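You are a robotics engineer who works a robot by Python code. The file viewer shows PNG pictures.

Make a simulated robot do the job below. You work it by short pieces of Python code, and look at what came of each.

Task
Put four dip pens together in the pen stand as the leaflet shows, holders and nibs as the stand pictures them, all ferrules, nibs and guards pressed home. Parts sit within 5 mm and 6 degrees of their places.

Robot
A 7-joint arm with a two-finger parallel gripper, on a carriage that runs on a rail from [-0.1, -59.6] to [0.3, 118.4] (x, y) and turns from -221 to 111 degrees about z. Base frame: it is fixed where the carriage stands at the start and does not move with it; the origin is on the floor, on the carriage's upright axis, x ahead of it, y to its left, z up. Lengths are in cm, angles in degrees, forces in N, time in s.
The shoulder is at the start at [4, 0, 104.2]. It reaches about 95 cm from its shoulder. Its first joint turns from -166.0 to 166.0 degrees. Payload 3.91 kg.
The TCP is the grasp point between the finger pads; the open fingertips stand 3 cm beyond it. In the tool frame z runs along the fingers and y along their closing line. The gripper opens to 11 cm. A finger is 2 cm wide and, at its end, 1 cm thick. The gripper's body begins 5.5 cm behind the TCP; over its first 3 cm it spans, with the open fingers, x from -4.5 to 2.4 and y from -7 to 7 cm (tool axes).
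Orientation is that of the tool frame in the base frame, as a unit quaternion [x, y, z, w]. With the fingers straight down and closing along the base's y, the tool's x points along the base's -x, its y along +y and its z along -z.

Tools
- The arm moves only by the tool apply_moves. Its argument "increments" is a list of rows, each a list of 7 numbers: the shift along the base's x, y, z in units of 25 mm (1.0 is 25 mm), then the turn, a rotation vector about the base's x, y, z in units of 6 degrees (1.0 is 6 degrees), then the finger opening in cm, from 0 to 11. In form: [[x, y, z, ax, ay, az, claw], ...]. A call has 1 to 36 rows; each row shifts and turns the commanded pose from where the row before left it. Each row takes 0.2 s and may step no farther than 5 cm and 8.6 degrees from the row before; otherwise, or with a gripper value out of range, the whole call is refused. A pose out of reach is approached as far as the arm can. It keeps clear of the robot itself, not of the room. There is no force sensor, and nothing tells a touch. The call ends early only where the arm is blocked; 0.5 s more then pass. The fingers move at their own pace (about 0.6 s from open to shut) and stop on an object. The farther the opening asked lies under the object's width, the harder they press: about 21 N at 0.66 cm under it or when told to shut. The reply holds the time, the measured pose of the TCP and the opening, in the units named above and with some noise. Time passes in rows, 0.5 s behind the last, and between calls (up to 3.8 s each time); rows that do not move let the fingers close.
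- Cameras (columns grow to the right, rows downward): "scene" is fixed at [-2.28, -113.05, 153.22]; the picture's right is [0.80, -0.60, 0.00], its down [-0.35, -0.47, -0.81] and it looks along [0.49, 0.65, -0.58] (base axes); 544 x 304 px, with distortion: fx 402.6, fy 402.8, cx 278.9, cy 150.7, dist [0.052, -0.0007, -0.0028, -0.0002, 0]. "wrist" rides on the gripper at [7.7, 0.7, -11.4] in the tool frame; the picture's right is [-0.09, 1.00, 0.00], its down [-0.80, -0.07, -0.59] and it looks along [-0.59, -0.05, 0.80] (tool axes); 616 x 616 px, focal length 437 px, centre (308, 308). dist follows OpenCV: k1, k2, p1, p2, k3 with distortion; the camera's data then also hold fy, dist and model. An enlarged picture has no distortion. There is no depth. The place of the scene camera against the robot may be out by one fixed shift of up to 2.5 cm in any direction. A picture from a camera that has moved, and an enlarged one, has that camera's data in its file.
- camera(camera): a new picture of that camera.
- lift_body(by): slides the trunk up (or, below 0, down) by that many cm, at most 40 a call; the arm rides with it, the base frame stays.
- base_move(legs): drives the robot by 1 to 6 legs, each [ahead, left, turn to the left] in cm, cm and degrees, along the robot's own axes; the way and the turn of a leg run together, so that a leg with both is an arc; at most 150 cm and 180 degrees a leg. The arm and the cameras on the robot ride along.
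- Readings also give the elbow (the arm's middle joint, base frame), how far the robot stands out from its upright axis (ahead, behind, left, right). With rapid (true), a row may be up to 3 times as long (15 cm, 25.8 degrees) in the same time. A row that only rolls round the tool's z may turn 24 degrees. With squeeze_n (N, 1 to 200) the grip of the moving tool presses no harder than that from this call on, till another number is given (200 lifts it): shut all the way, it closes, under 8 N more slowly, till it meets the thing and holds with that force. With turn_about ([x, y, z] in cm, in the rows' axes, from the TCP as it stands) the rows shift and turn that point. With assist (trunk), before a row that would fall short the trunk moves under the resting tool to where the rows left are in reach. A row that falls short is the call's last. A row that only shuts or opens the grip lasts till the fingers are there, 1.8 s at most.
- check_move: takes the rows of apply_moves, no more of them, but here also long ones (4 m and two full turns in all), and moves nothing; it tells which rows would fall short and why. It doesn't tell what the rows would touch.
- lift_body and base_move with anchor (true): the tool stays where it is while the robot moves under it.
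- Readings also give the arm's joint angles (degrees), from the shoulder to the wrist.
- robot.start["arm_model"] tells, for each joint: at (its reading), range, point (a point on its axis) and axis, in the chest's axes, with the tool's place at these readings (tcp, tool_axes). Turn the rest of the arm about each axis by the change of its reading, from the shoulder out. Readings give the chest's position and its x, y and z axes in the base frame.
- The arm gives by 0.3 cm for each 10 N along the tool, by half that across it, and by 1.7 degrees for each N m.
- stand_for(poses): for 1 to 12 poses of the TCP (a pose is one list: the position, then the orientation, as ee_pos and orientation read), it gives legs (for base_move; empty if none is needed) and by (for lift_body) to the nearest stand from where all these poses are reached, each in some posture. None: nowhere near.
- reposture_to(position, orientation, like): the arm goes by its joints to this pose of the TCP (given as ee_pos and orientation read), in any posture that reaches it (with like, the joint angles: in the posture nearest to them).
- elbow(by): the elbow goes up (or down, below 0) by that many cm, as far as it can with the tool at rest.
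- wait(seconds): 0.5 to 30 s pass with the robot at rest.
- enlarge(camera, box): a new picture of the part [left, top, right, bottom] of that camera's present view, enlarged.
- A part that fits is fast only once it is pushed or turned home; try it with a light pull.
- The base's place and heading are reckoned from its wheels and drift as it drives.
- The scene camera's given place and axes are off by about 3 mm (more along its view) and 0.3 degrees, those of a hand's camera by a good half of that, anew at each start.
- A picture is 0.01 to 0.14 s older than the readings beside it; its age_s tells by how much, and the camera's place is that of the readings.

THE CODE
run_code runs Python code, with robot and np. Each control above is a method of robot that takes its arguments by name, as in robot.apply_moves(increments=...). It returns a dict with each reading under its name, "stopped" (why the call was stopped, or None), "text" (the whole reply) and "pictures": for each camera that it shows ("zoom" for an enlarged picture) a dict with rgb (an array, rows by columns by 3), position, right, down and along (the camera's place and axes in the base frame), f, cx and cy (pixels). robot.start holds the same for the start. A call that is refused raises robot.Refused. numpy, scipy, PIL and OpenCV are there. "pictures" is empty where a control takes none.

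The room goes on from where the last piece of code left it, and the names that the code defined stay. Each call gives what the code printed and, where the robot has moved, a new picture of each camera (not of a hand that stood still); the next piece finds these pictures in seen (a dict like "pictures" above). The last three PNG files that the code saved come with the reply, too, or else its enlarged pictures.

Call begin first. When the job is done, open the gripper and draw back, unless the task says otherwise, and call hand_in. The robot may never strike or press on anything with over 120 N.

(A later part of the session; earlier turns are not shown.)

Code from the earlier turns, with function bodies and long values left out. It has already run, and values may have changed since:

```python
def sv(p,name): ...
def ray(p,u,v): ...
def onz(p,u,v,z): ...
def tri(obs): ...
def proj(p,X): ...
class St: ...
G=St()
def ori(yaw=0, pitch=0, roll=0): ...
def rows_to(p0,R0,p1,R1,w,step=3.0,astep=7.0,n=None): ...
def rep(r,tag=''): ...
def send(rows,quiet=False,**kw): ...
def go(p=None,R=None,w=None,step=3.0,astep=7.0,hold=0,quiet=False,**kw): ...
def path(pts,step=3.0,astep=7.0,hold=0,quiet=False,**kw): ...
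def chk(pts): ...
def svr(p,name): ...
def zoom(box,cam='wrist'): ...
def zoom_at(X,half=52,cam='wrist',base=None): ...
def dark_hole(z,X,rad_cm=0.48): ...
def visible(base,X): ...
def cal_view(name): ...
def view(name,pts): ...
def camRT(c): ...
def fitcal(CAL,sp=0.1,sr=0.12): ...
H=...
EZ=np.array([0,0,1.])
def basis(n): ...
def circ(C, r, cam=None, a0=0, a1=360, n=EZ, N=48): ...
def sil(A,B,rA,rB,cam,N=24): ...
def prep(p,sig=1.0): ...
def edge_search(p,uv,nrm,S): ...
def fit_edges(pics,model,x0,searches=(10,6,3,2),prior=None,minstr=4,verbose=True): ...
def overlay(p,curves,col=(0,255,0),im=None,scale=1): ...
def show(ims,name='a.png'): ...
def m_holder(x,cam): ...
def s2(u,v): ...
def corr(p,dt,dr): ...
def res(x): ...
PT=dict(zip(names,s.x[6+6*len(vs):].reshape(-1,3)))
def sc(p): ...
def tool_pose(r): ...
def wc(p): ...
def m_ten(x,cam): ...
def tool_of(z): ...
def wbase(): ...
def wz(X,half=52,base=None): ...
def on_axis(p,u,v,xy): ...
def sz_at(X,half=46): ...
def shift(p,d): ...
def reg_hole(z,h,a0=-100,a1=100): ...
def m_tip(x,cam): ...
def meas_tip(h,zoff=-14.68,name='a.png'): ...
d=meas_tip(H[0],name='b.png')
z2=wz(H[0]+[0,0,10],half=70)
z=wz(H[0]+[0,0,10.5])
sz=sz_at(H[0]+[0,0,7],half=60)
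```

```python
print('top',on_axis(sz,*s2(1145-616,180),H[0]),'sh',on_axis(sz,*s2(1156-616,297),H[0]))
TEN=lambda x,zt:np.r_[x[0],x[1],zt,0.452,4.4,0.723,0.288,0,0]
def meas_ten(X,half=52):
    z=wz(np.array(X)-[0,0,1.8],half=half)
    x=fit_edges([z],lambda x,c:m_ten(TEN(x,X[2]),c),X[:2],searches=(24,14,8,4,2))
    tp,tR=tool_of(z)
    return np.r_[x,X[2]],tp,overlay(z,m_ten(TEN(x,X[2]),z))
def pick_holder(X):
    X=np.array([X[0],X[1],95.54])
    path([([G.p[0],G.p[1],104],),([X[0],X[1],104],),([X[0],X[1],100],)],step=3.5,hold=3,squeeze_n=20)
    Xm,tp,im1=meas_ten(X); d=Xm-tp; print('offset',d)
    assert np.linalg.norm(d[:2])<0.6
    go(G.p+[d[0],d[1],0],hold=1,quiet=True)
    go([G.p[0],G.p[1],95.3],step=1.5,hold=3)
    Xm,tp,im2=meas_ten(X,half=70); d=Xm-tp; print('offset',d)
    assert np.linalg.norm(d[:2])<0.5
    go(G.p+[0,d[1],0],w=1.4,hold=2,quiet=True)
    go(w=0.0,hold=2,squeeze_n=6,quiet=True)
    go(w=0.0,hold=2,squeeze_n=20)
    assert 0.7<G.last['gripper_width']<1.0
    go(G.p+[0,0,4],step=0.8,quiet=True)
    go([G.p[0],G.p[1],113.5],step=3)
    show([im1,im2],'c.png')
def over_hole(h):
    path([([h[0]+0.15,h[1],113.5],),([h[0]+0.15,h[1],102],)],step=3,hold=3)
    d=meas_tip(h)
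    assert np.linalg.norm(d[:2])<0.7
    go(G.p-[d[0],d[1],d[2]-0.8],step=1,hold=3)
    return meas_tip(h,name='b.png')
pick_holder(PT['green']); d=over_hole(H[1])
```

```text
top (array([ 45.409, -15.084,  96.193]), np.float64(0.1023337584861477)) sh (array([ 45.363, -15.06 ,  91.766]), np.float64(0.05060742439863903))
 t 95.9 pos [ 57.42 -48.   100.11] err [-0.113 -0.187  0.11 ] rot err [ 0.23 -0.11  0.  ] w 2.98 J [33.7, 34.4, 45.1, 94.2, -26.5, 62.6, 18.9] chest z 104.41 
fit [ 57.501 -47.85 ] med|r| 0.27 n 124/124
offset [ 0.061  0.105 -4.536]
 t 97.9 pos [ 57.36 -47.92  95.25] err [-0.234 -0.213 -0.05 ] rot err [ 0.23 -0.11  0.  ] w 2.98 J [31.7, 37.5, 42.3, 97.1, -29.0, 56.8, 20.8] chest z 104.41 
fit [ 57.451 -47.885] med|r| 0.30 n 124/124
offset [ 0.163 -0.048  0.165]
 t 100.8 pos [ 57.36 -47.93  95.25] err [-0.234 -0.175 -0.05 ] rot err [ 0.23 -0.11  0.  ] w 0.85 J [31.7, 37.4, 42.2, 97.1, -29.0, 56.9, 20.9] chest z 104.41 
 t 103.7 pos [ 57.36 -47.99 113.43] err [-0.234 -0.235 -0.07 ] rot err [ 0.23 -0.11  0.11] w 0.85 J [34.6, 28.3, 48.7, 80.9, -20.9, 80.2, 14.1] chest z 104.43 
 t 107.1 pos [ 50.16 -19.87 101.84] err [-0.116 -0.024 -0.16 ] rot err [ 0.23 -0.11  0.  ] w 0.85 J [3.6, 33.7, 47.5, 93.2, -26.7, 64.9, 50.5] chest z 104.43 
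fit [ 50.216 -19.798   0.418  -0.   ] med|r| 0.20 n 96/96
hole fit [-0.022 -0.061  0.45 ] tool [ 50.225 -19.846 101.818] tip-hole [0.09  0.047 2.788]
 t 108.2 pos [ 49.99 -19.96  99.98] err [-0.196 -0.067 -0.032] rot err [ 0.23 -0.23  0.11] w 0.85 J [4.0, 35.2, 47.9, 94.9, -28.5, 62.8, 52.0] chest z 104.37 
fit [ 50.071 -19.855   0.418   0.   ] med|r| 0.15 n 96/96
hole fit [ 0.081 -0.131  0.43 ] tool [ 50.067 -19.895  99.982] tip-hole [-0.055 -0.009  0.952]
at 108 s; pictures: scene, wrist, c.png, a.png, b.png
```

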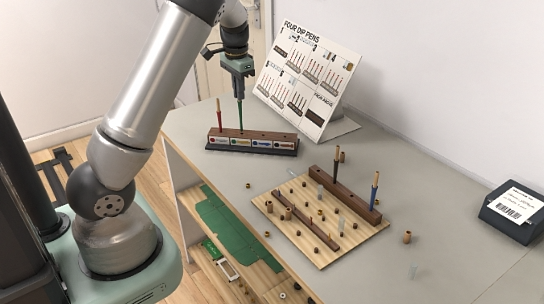

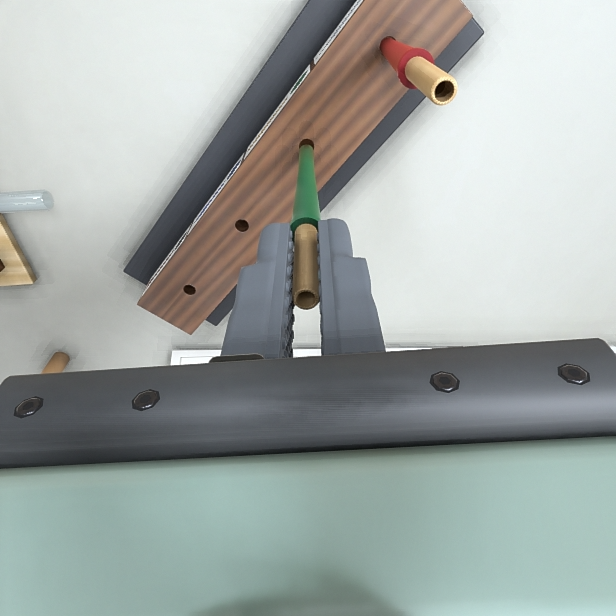

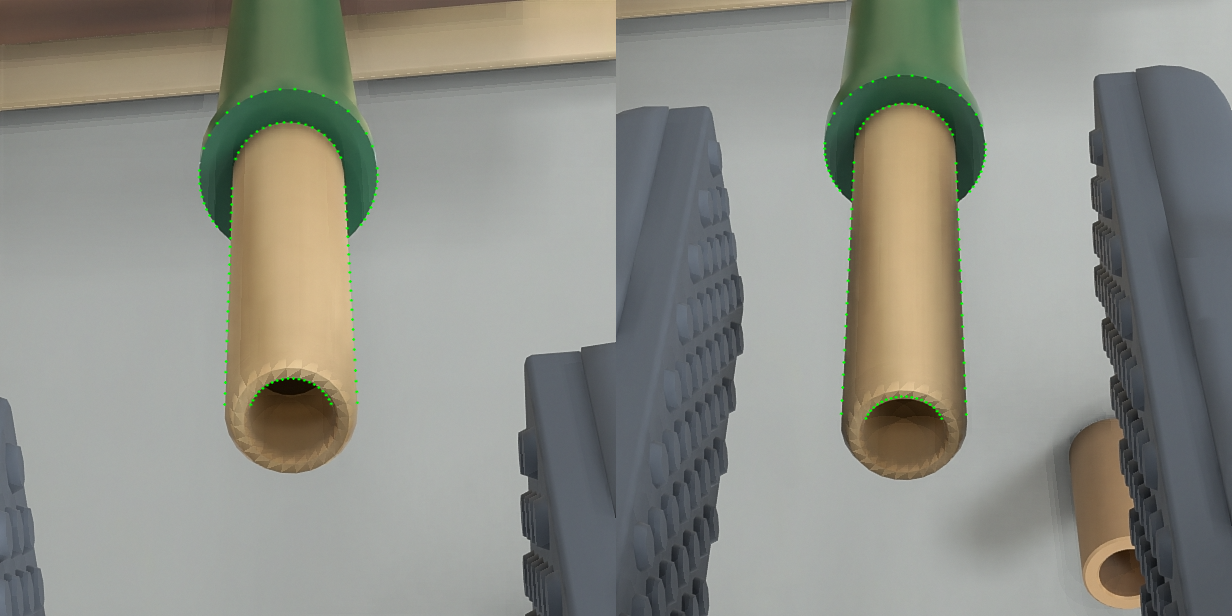

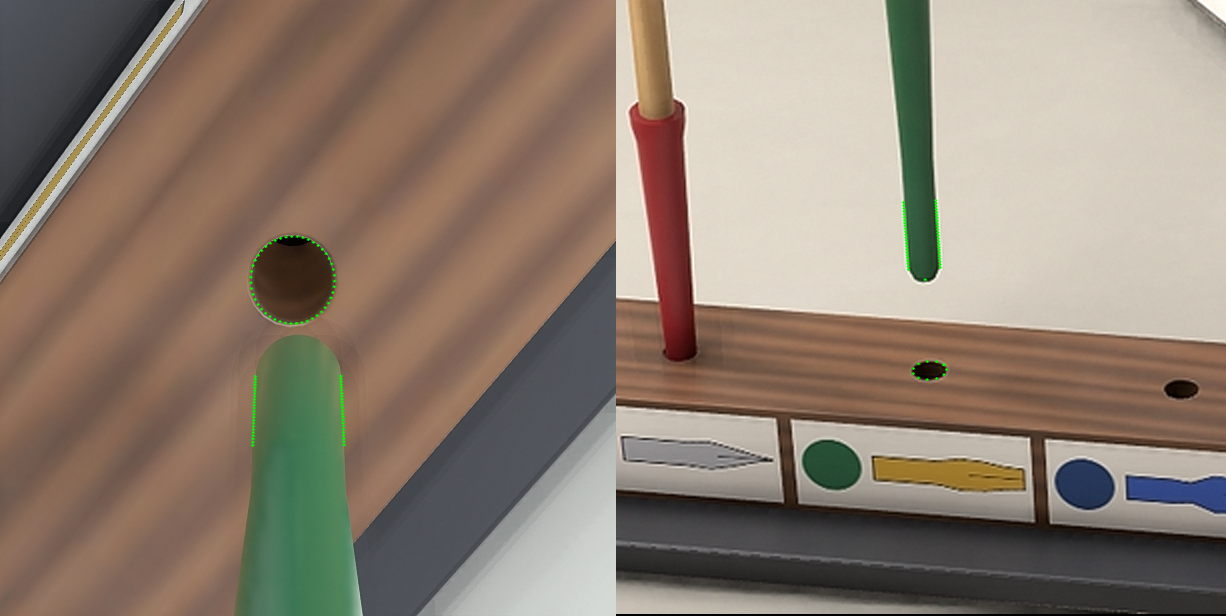

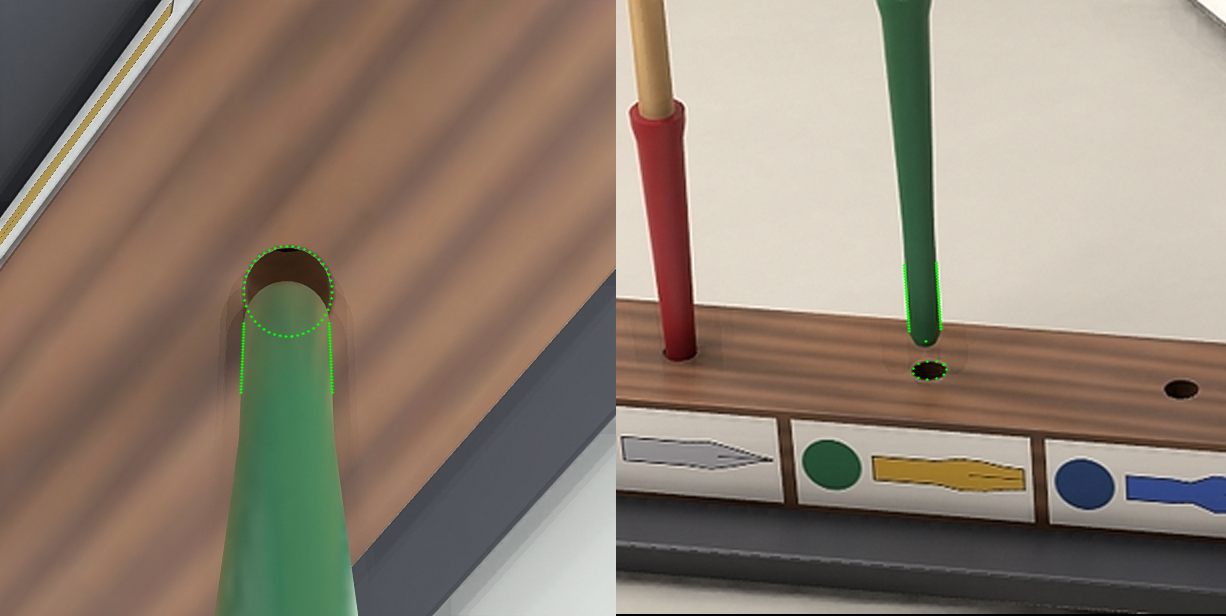

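```python
def insert_holder(h,d):
    assert np.linalg.norm(d[:2])<0.13
    go(G.p-[d[0],d[1],0.3],step=0.3,quiet=True)
    go(G.p+[0,0,-(d[2]-0.3)-2.2],step=0.3,hold=1)
    go(hold=1,squeeze_n=3,quiet=True)
    go(G.p+[0,0,-1.2],step=0.25,hold=2)
    go(w=3.0,hold=4,quiet=True,squeeze_n=20)
    go(G.p+[0,0,5.5],step=1.5,hold=3)
    Xm,tp,im=meas_ten([h[0],h[1],96.2]); print('top - hole',Xm-h)
    return im
im=insert_holder(H[1],d)
pick_holder(PT['blue']); show(im,'c.png'); d=over_hole(H[2])
```

```text
t 111.1 pos [ 49.96 -20.12  96.87] err [-0.281 -0.236  0.01 ] rot err [ 0.23 -0.23  0.11] w 0.85 J [3.0, 36.9, 46.0, 97.1, -30.1, 58.8, 53.2] chest z 104.37 
 t 113.4 pos [ 50.08 -20.09  95.78] err [-0.161 -0.206  0.12 ] rot err [0.   0.23 0.  ] w 0.86 J [2.3, 38.0, 45.1, 97.2, -30.8, 58.0, 53.5] chest z 104.37 
 t 116.3 pos [ 50.01 -19.96 101.26] err [-0.231 -0.076  0.1  ] rot err [0.11 0.11 0.  ] w 2.99 J [3.4, 33.8, 47.1, 93.9, -26.7, 64.3, 50.7] chest z 104.37 
fit [ 50.124 -19.993] med|r| 0.76 n 117/124
top - hole [-0.002 -0.147 11.85 ]
 t 120.4 pos [ 57.45 -67.63  99.89] err [-0.01  -0.186 -0.11 ] rot err [0.11 0.11 0.  ] w 2.99 J [49.3, 40.0, 43.1, 84.7, -28.5, 66.8, -1.6] chest z 104.34 
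fit [ 57.414 -67.325] med|r| 0.16 n 124/124
offset [ 0.004  0.266 -4.453]
 t 122.4 pos [ 57.35 -67.36  95.27] err [-0.114 -0.182 -0.03 ] rot err [0.   0.23 0.  ] w 2.99 J [48.0, 42.5, 40.7, 88.0, -30.2, 61.1, 0.1] chest z 104.34 
fit [ 57.501 -67.313] med|r| 0.44 n 124/124
offset [ 0.145 -0.106  0.169]
 t 125.0 pos [ 57.21 -67.53  95.27] err [-0.254 -0.246 -0.03 ] rot err [0.11 0.11 0.  ] w 0.84 J [48.1, 42.5, 40.7, 87.9, -30.2, 61.1, 0.0] chest z 104.34 
 t 127.9 pos [ 57.29 -67.61 113.55] err [-0.174 -0.326  0.05 ] rot err [0.11 0.11 0.  ] w 0.84 J [48.6, 34.4, 45.9, 70.8, -24.0, 84.4, -5.8] chest z 104.26 
 t 132.3 pos [ 55.03 -25.1  102.16] err [-0.054 -0.446  0.16 ] rot err [0.11 0.11 0.  ] w 0.84 J [8.3, 36.5, 46.4, 88.0, -27.6, 67.7, 43.1] chest z 104.22 
fit [ 55.106 -24.932   0.422  -0.003] med|r| 0.24 n 96/96
hole fit [-0.107 -0.118  0.451] tool [ 55.048 -24.964 102.106] tip-hole [ 0.172 -0.277  3.076]
 t 133.6 pos [ 54.78 -24.66  99.92] err [-0.132 -0.283  0.196] rot err [0.   0.23 0.  ] w 0.84 J [8.2, 38.0, 46.7, 89.9, -29.5, 65.2, 45.0] chest z 104.21 
fit [ 54.799 -24.561   0.419  -0.002] med|r| 0.16 n 96/96
hole fit [0.15  0.131 0.433] tool [ 54.753 -24.589  99.896] tip-hole [-0.135  0.094  0.866]
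at 134 s; pictures: scene, wrist, c.png, a.png, b.png
```

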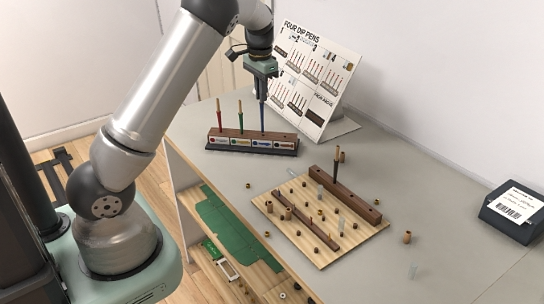

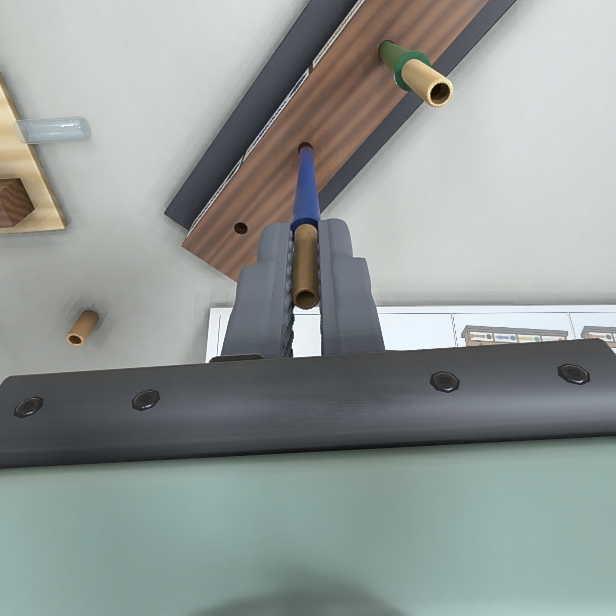

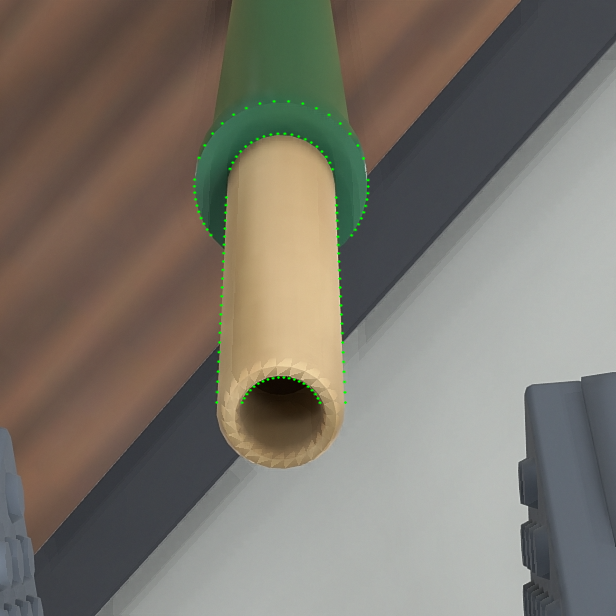

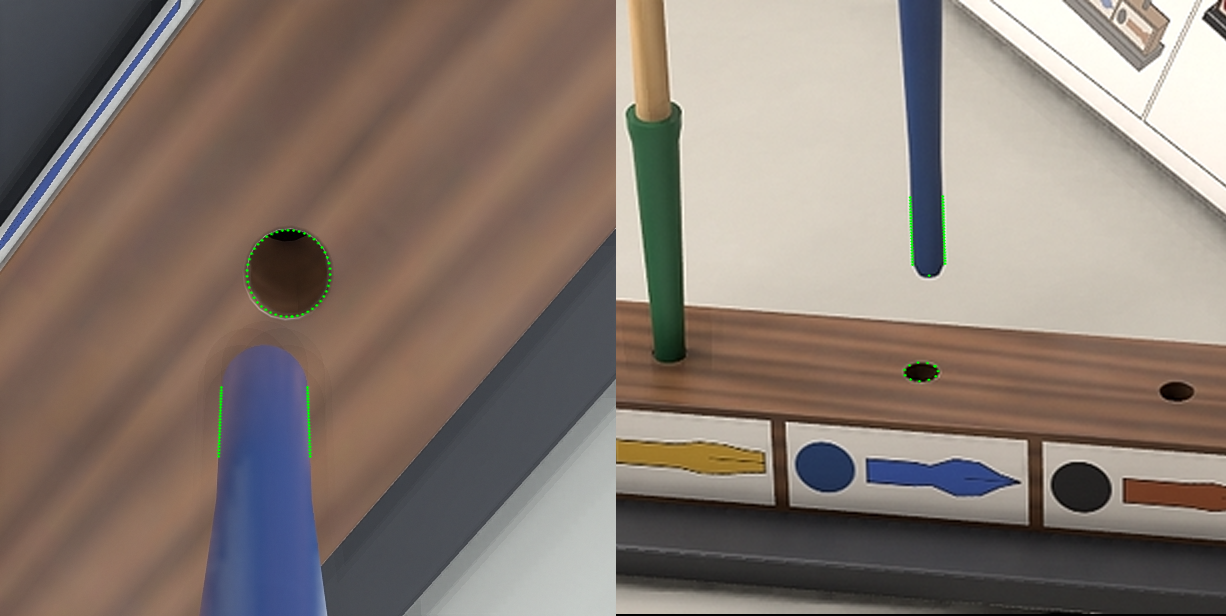

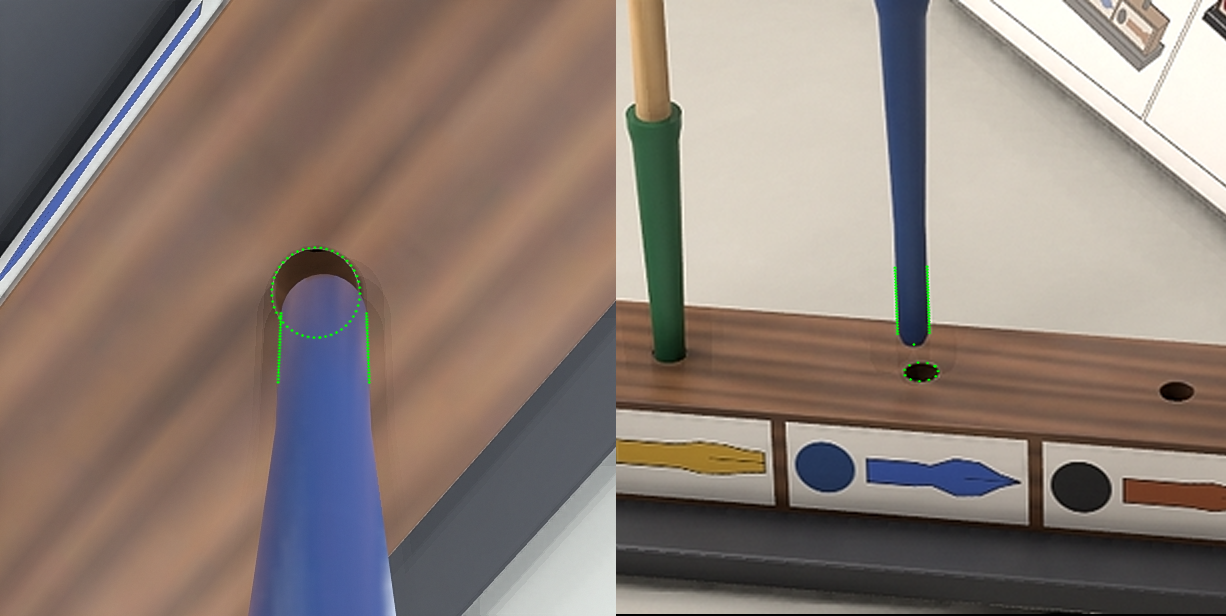

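```python
def settle_tip(h,d):
    for k in range(4):
        if np.linalg.norm(d[:2])<0.07: break
        go(G.p-[0.8*d[0],0.8*d[1],0.1],hold=2,quiet=True); d=meas_tip(h,name='b.png')
    return d
d=settle_tip(H[2],d)
im=insert_holder(H[2],d)
pick_holder(PT['black']); show(im,'c.png'); d=over_hole(H[3]); d=settle_tip(H[3],d)
```

```text
fit [ 54.892 -24.618   0.418  -0.001] med|r| 0.12 n 96/96
hole fit [-0.004 -0.039  0.424] tool [ 54.877 -24.64   99.733] tip-hole [-0.042  0.036  0.703]
 t 137.6 pos [ 54.91 -24.74  96.8 ] err [-0.152 -0.252  0.079] rot err [0.11 0.11 0.  ] w 0.84 J [7.2, 40.0, 44.8, 91.6, -30.9, 61.6, 46.0] chest z 104.21 
 t 139.9 pos [ 54.98 -24.74  95.62] err [-0.082 -0.252  0.099] rot err [0.   0.11 0.  ] w 0.9 J [6.9, 40.7, 44.1, 92.3, -31.4, 60.2, 46.3] chest z 104.21 
 t 142.8 pos [ 54.96 -24.78 101.09] err [-0.102 -0.292  0.069] rot err [0.   0.11 0.  ] w 2.99 J [8.6, 37.3, 47.2, 89.0, -28.9, 66.6, 44.4] chest z 104.19 
fit [ 54.954 -24.689] med|r| 0.96 n 116/124
top - hole [ 0.02  -0.035 11.85 ]
 t 145.9 pos [ 57.32 -54.52 100.21] err [-0.149 -0.126  0.21 ] rot err [0.   0.11 0.  ] w 2.99 J [40.4, 35.3, 45.6, 93.2, -27.4, 63.4, 12.5] chest z 104.23 
fit [ 57.47  -54.453] med|r| 0.39 n 124/124
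offset [ 0.294  0.073 -4.758]
 t 147.9 pos [ 57.61 -54.69  95.32] err [-0.153 -0.369  0.02 ] rot err [0.   0.11 0.  ] w 2.99 J [39.2, 39.3, 43.9, 95.1, -30.9, 58.5, 14.9] chest z 104.18 
fit [ 57.489 -54.437] med|r| 0.38 n 123/124
offset [-0.082  0.103  0.105]
 t 150.8 pos [ 57.67 -54.5   95.41] err [-0.093 -0.282  0.11 ] rot err [0.   0.11 0.  ] w 0.86 J [39.0, 39.3, 43.9, 95.0, -30.9, 58.6, 15.0] chest z 104.18 
 t 153.7 pos [ 57.58 -54.27 113.79] err [-0.183 -0.052  0.29 ] rot err [0.   0.11 0.  ] w 0.86 J [40.3, 29.4, 48.8, 78.8, -21.9, 81.6, 7.9] chest z 104.14 
 t 156.9 pos [ 59.58 -29.82 102.04] err [-0.312 -0.358  0.04 ] rot err [0.   0.11 0.  ] w 0.86 J [11.5, 40.6, 45.6, 81.0, -29.4, 70.8, 36.8] chest z 104.16 
fit [ 59.517 -29.619   0.423  -0.002] med|r| 0.29 n 96/96
hole fit [ 0.102 -0.058  0.451] tool [ 59.728 -29.615 102.108] tip-hole [-0.225 -0.156  3.078]
 t 158.2 pos [ 60.18 -29.35  99.7 ] err [ 0.062 -0.044 -0.022] rot err [0.   0.11 0.  ] w 0.86 J [11.3, 42.8, 45.8, 81.8, -31.4, 68.7, 38.2] chest z 104.19 
fit [ 59.842 -29.359   0.427  -0.006] med|r| 0.19 n 89/96
hole fit [ 0.095 -0.011  0.43 ] tool [ 60.061 -29.365  99.781] tip-hole [0.099 0.104 0.751]
fit [ 59.785 -29.431   0.421   0.   ] med|r| 0.16 n 87/96
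hole fit [ 0.077 -0.021  0.424] tool [ 60.031 -29.434  99.594] tip-hole [0.043 0.032 0.564]
at 159 s; pictures: scene, wrist, c.png, a.png, b.png
```

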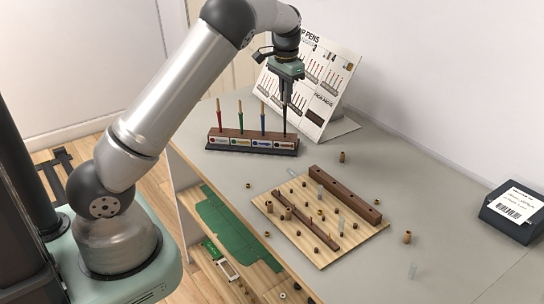

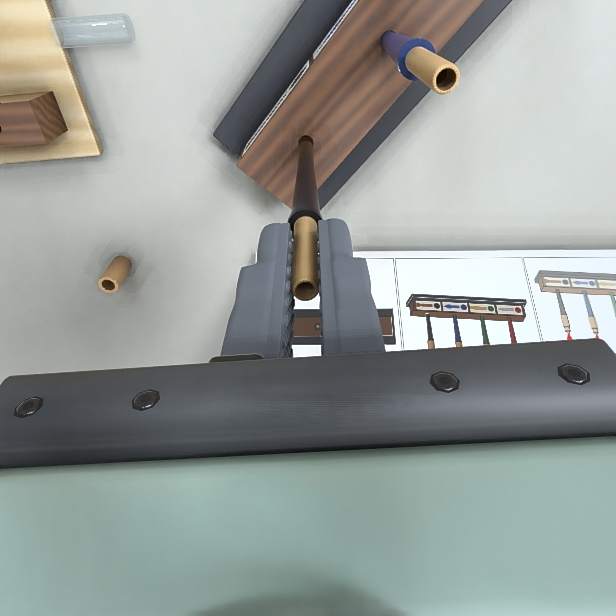

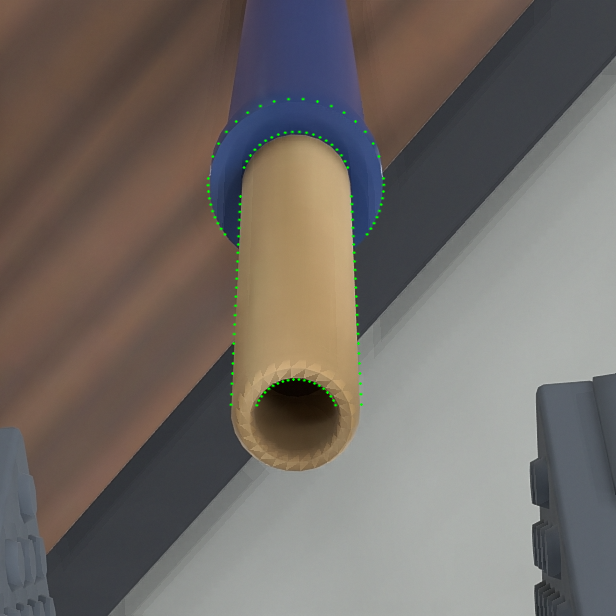

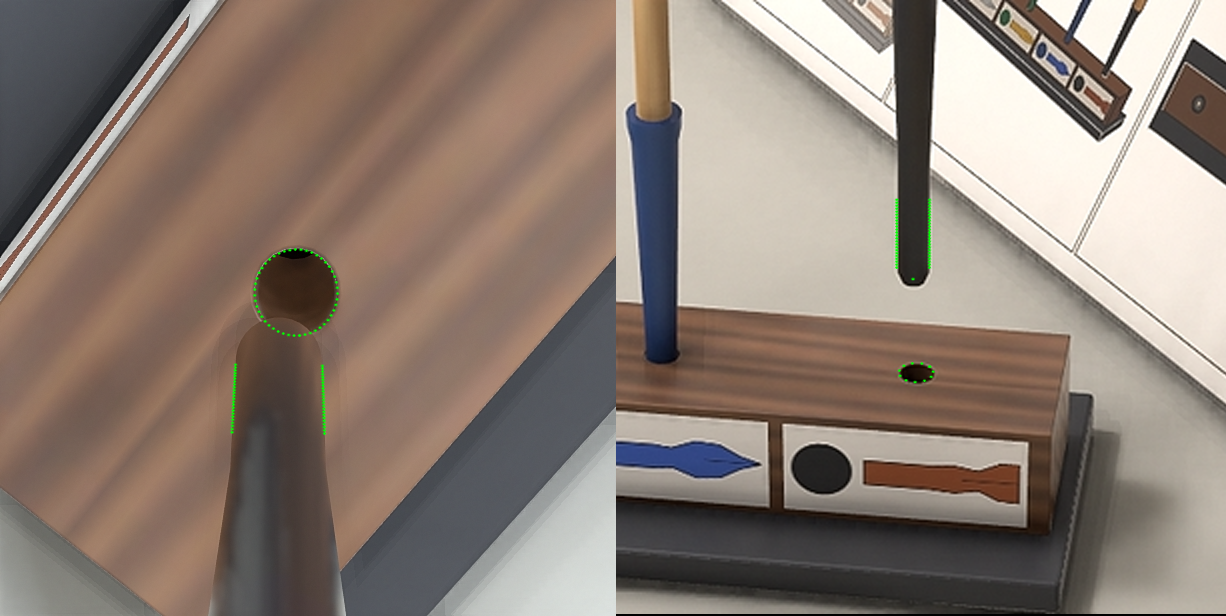

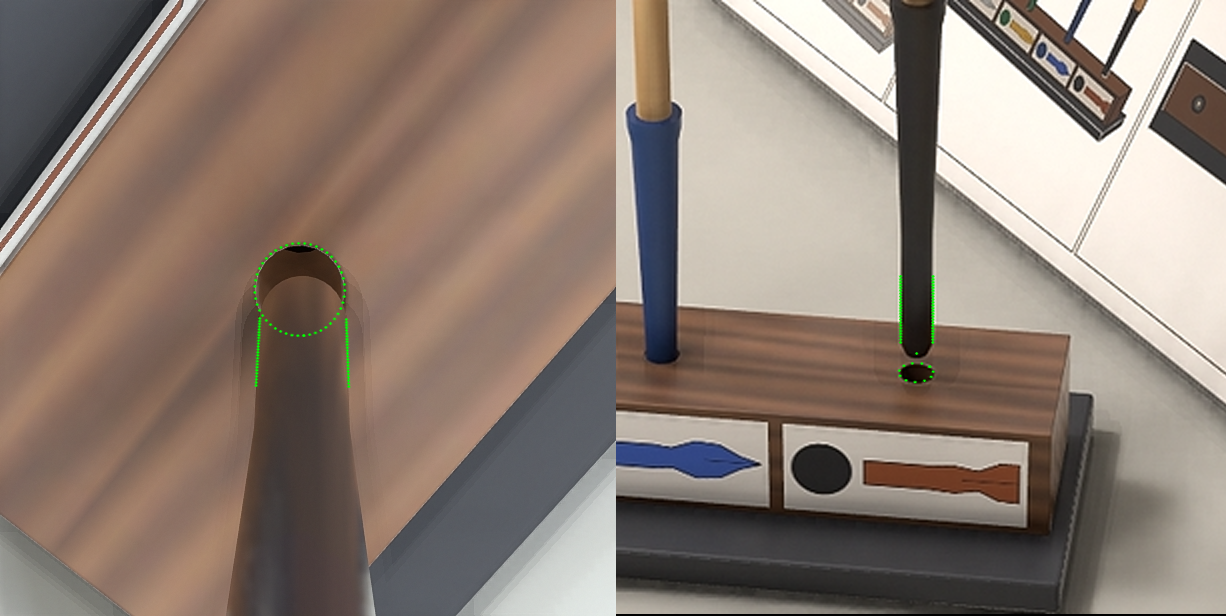

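```python
im=insert_holder(H[3],d)
go([G.p[0],G.p[1],104],quiet=True)
sz=sz_at(H.mean(0)+[0,0,6],half=60)
show([im,overlay(sz,[],scale=2)],'c.png')
X=PT['corkB']
pts=[([62,-42,104],),([X[0],X[1],96],),([X[0],X[1],88.5],)]
chk(pts)
```

```text
t 161.6 pos [ 59.98 -29.65  96.99] err [-0.016 -0.229  0.132] rot err [0.11 0.11 0.  ] w 0.86 J [11.2, 44.1, 44.5, 84.2, -32.3, 65.1, 38.9] chest z 104.19 
 t 163.9 pos [ 59.86 -29.63  95.73] err [-0.136 -0.209  0.072] rot err [0.11 0.11 0.  ] w 0.87 J [10.9, 44.8, 43.8, 84.8, -32.8, 63.8, 39.2] chest z 104.19 
 t 166.8 pos [ 59.95 -29.7  101.23] err [-0.046 -0.279  0.072] rot err [0.11 0.11 0.  ] w 3.0 J [12.0, 41.6, 46.4, 81.3, -30.6, 70.1, 37.5] chest z 104.16 
fit [ 59.828 -29.407] med|r| 0.96 n 110/124
top - hole [ 0.085  0.056 11.85 ]
every row is in reach
at 167 s; pictures: scene, wrist, c.png
```

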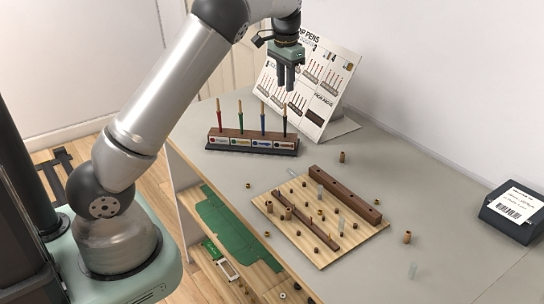

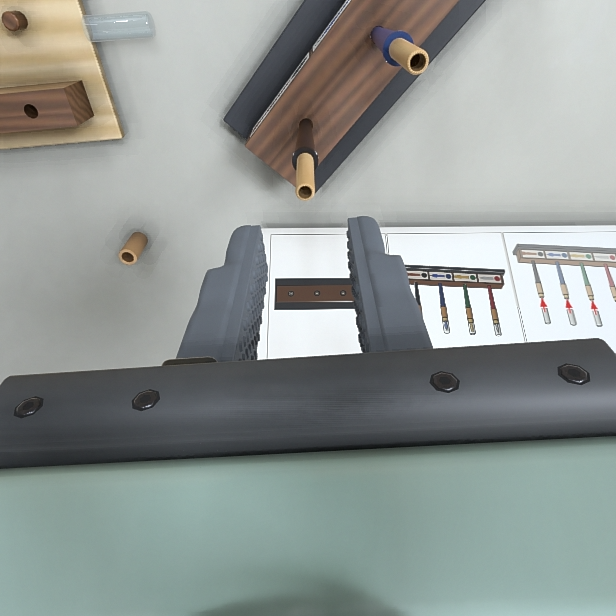

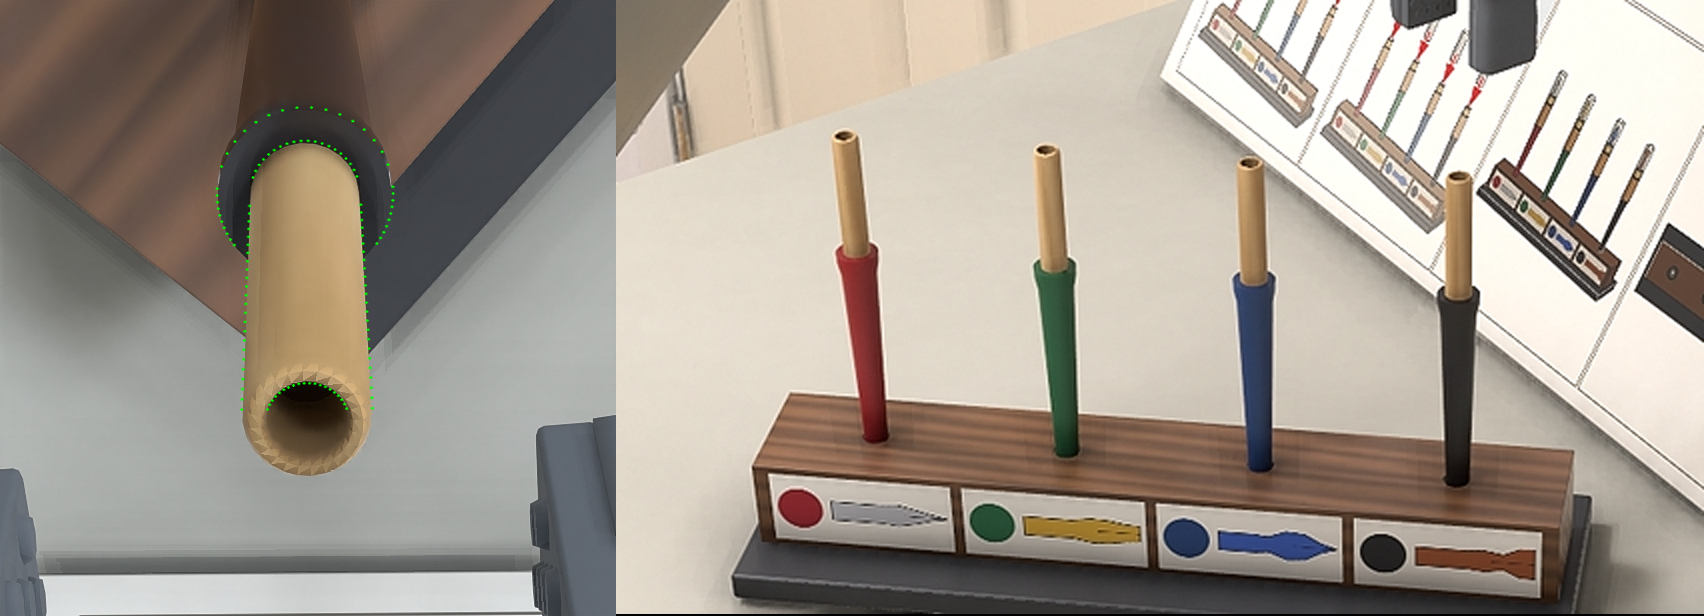

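```python
print(onz(wc(seen['wrist']),264,227,79.9))
print([on_axis(sz,*s2(u-616,v),H[i])[0] for i,(u,v) in enumerate([(845,135),(1047,150),(1250,162),(1459,176)])])
path(pts,hold=3)
def m_tube(x,cam,arcs=True):
    T=np.array(x[:3]); ro,ri,L=x[3:6]; B=T-[0,0,L]
    return sil(B+0.15*EZ,T-0.15*EZ,ro,ro,cam)+[circ(T-0.03*EZ,ri,cam,0,360,N=40),circ(T-0.02*EZ,ro-0.03,cam,115,245,N=16),circ(B+0.04*EZ,ro,cam,-70,70,N=16)]
z=wz(X-[0,0,1.5]); sz=sz_at(X)
x=np.r_[X,0.76,0.48,3.2]
show([overlay(z,m_tube(x,z)),overlay(sz,m_tube(x,sz),scale=2)[:,240:850]])
```

```text
[ 69.095 -34.141  79.9  ]
[array([ 45.35 , -15.054,  96.206]), array([ 50.174, -19.874,  96.124]), array([ 54.957, -24.669,  96.163]), array([ 59.823, -29.524,  96.132])]
 t 170.5 pos [ 69.2  -45.82  88.59] err [-0.118 -0.396  0.09 ] rot err [0.11 0.11 0.  ] w 3.0 J [19.5, 58.4, 38.9, 68.5, -36.1, 64.9, 20.6] chest z 104.21
at 171 s; pictures: scene, wrist, a.png
```

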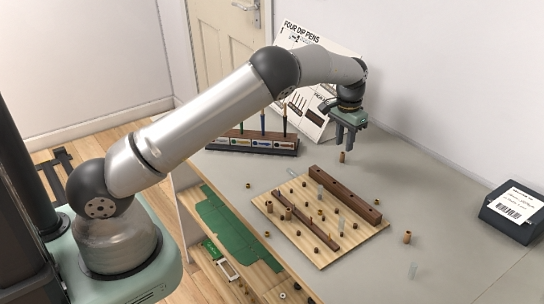

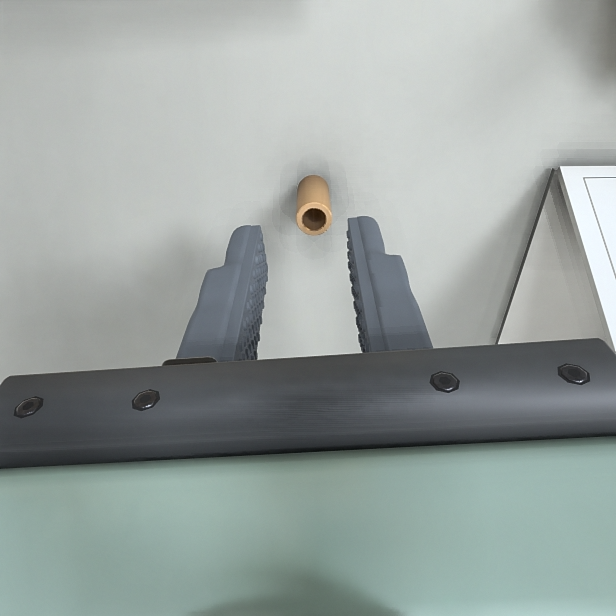

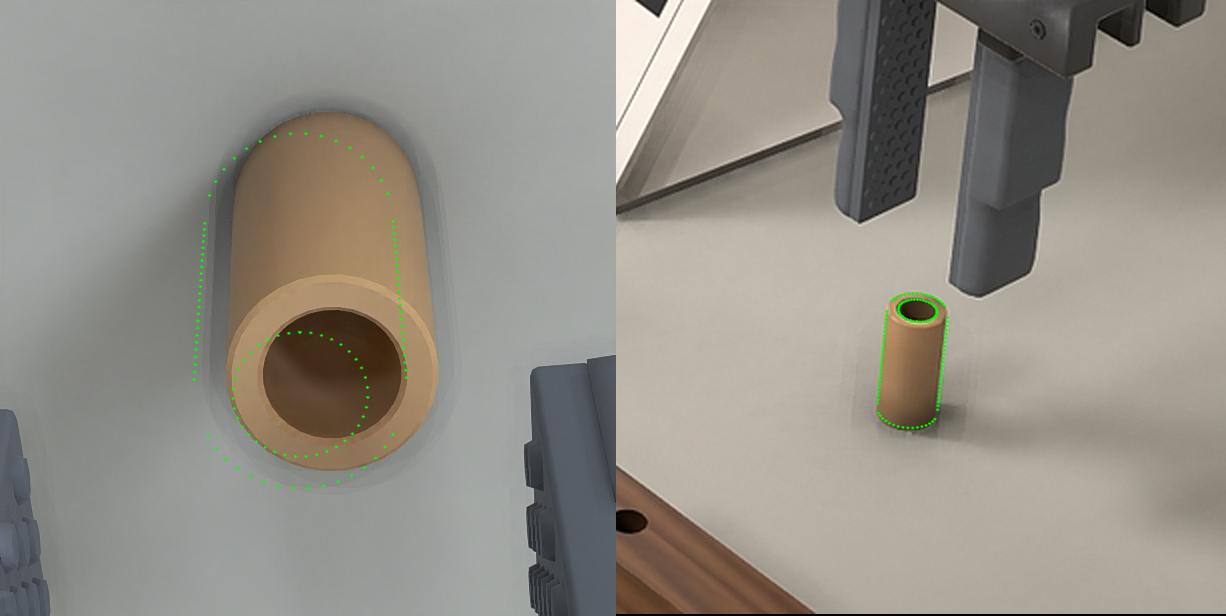

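```python
def coarse(p,curves,rng_px=60):
    # best picture shift of the projected curves, by edge strength along the normals
    g=prep(p,2.0); gx=np.gradient(g,axis=2); gy=np.gradient(g,axis=1)
    UV=[];N=[]
    for c in curves:
        uv=proj(p,c); t=np.gradient(uv,axis=0); t/=np.linalg.norm(t,axis=1)[:,None]+1e-12; UV.append(uv); N.append(np.stack([-t[:,1],t[:,0]],1))
    UV=np.vstack(UV);N=np.vstack(N); best=(-1,0,0); Hh,Ww=g.shape[1:]
    sh=np.arange(-rng_px,rng_px+1,2)
    for dv in sh:
        v=np.clip(np.round(UV[:,1]+dv).astype(int),0,Hh-1)[None,:].repeat(len(sh),0); u=np.clip(np.round(UV[None,:,0]+sh[:,None]).astype(int),0,Ww-1)
        e=np.sqrt(((gx[:,v,u]*N[:,0]+gy[:,v,u]*N[:,1])**2).sum(0)); s=np.minimum(e,6).mean(1); k=np.argmax(s)
        if s[k]>best[0]: best=(s[k],sh[k],dv)
    return best
def coarse_xy(p,curves,X,rng_px=60):
    s,du,dv=coarse(p,curves,rng_px); u,v=proj(p,X); return onz(p,u+du,v+dv,X[2])
X1=coarse_xy(z,m_tube(x,z),X)
x=fit_edges([z],lambda x,c:m_tube([x[0],x[1],X[2],*x[2:]],c),[X1[0],X1[1],0.76,0.48,3.2],searches=(8,5,3,2))
xs=fit_edges([sz],lambda x,c:m_tube([x[0],X[1],x[1],0.77,0.49,x[2]],c),[X[0],X[2],3.2],searches=(3,2,2))
show([overlay(z,m_tube([x[0],x[1],X[2],*x[2:]],z)),overlay(sz,m_tube([xs[0],X[1],xs[1],0.77,0.49,xs[2]],sz),scale=2)[:,240:850]])
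tp,tR=tool_of(z); print(tp,np.r_[x[:2],X[2]]-tp)
```

```text
fit [ 69.186 -45.187   0.751   0.489   3.283] med|r| 0.24 n 120/120
fit [69.287 83.131  3.302] med|r| 0.32 n 120/120
[ 69.049 -45.524  88.617] [ 0.136  0.338 -5.508]
at 171 s; pictures: a.png
```

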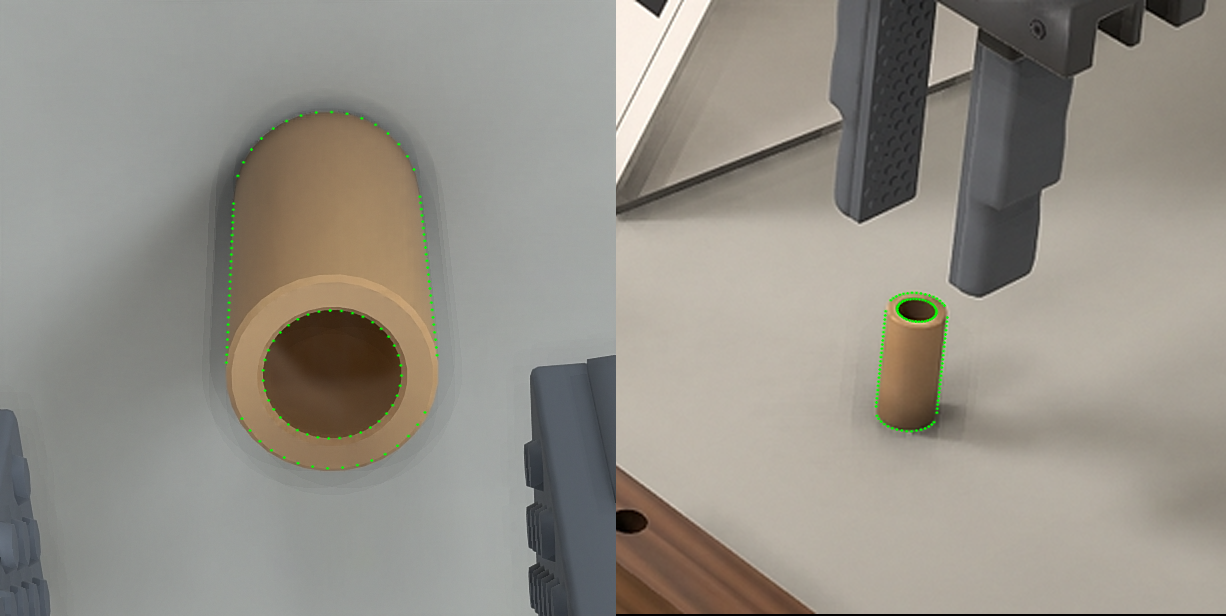

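```python
CORK=(0.751,0.489,3.3)
def meas_tube(X,dims,half=52,model=None,rng=70):
    model=model or m_tube
    z=wz(np.array(X)-[0,0,dims[2]/2],half=half)
    X1=coarse_xy(z,model(np.r_[X,dims],z),np.array(X),rng)
    x=fit_edges([z],lambda x,c:model(np.r_[x,X[2],dims],c),X1[:2],searches=(6,4,2))
    tp,tR=tool_of(z); Xm=np.r_[x,X[2]]
    return Xm,tp,overlay(z,model(np.r_[Xm,dims],z))
d=np.r_[x[:2],X[2]]-tp
go(G.p+[d[0],d[1],-1.5],hold=1,quiet=True)
go(G.p+[0,0,d[2]+1.5+1.1],step=1,hold=3)
Xm,tp,im1=meas_tube(X,CORK); d=Xm-tp; print('offset',d)
show(im1)
```

```text
t 172.3 pos [ 69.29 -45.42  84.2 ] err [-0.164 -0.333  0.108] rot err [0.11 0.11 0.  ] w 3.0 J [18.7, 62.5, 38.1, 68.3, -38.4, 61.5, 22.0] chest z 104.26 
fit [ 69.358 -45.432] med|r| 1.06 n 108/120
offset [-0.003 -0.127 -1.197]
at 172 s; pictures: scene, wrist, a.png
```

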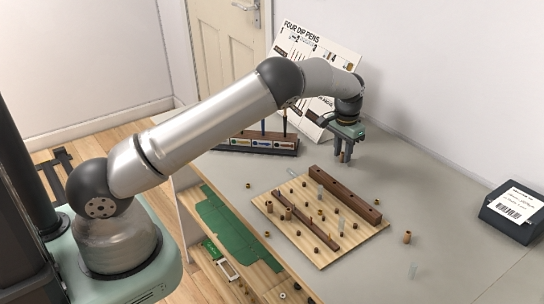

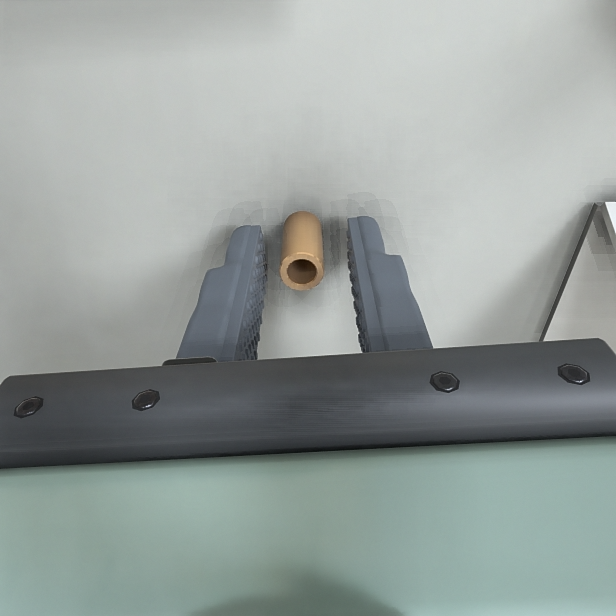

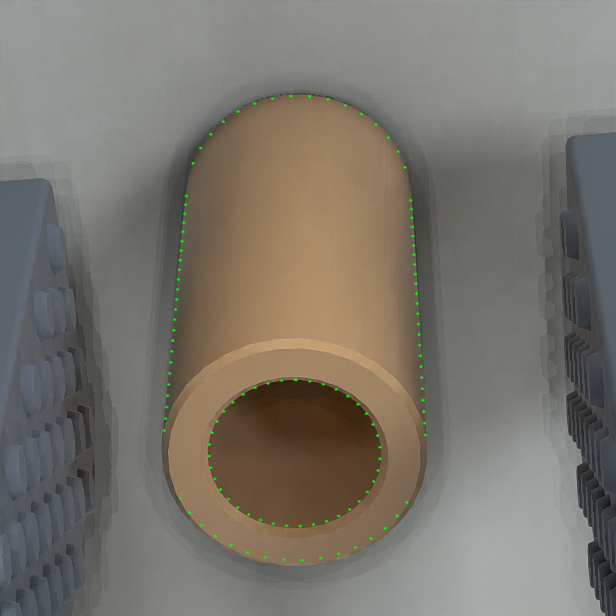

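```python
def grip(width,force=14,first=4):
    go(w=width+0.5,hold=2,quiet=True)
    go(w=0.0,hold=2,squeeze_n=first,quiet=True)
    go(w=0.0,hold=2,squeeze_n=force)
go(G.p+[0,-0.1,0],hold=1,quiet=True)
grip(1.5)
go(G.p+[0,0,3],step=1,quiet=True)
TOPZ=96.16
path([([66,-45,100],),([62,-42,107],),([H[0][0],H[0][1],107],),([H[0][0]+0.1,H[0][1]+0.1,TOPZ+4.4+3],)],step=3,hold=3)
z=wz([H[0][0],H[0][1],TOPZ+2],half=80); sz=sz_at([H[0][0],H[0][1],TOPZ+1])
show([overlay(z,[]),overlay(sz,[],scale=2)[:,240:850]])
```

```text
t 175.9 pos [ 69.35 -45.37  84.23] err [-0.104 -0.183  0.138] rot err [0.11 0.11 0.  ] w 1.42 J [18.8, 62.5, 38.1, 68.3, -38.4, 61.5, 21.8] chest z 104.26 
 t 181.8 pos [ 45.31 -15.15 103.53] err [-0.108 -0.212 -0.03 ] rot err [0.11 0.11 0.  ] w 1.42 J [-0.4, 31.5, 51.0, 94.8, -26.2, 66.4, 58.0] chest z 104.24
at 182 s; pictures: scene, wrist, a.png
```

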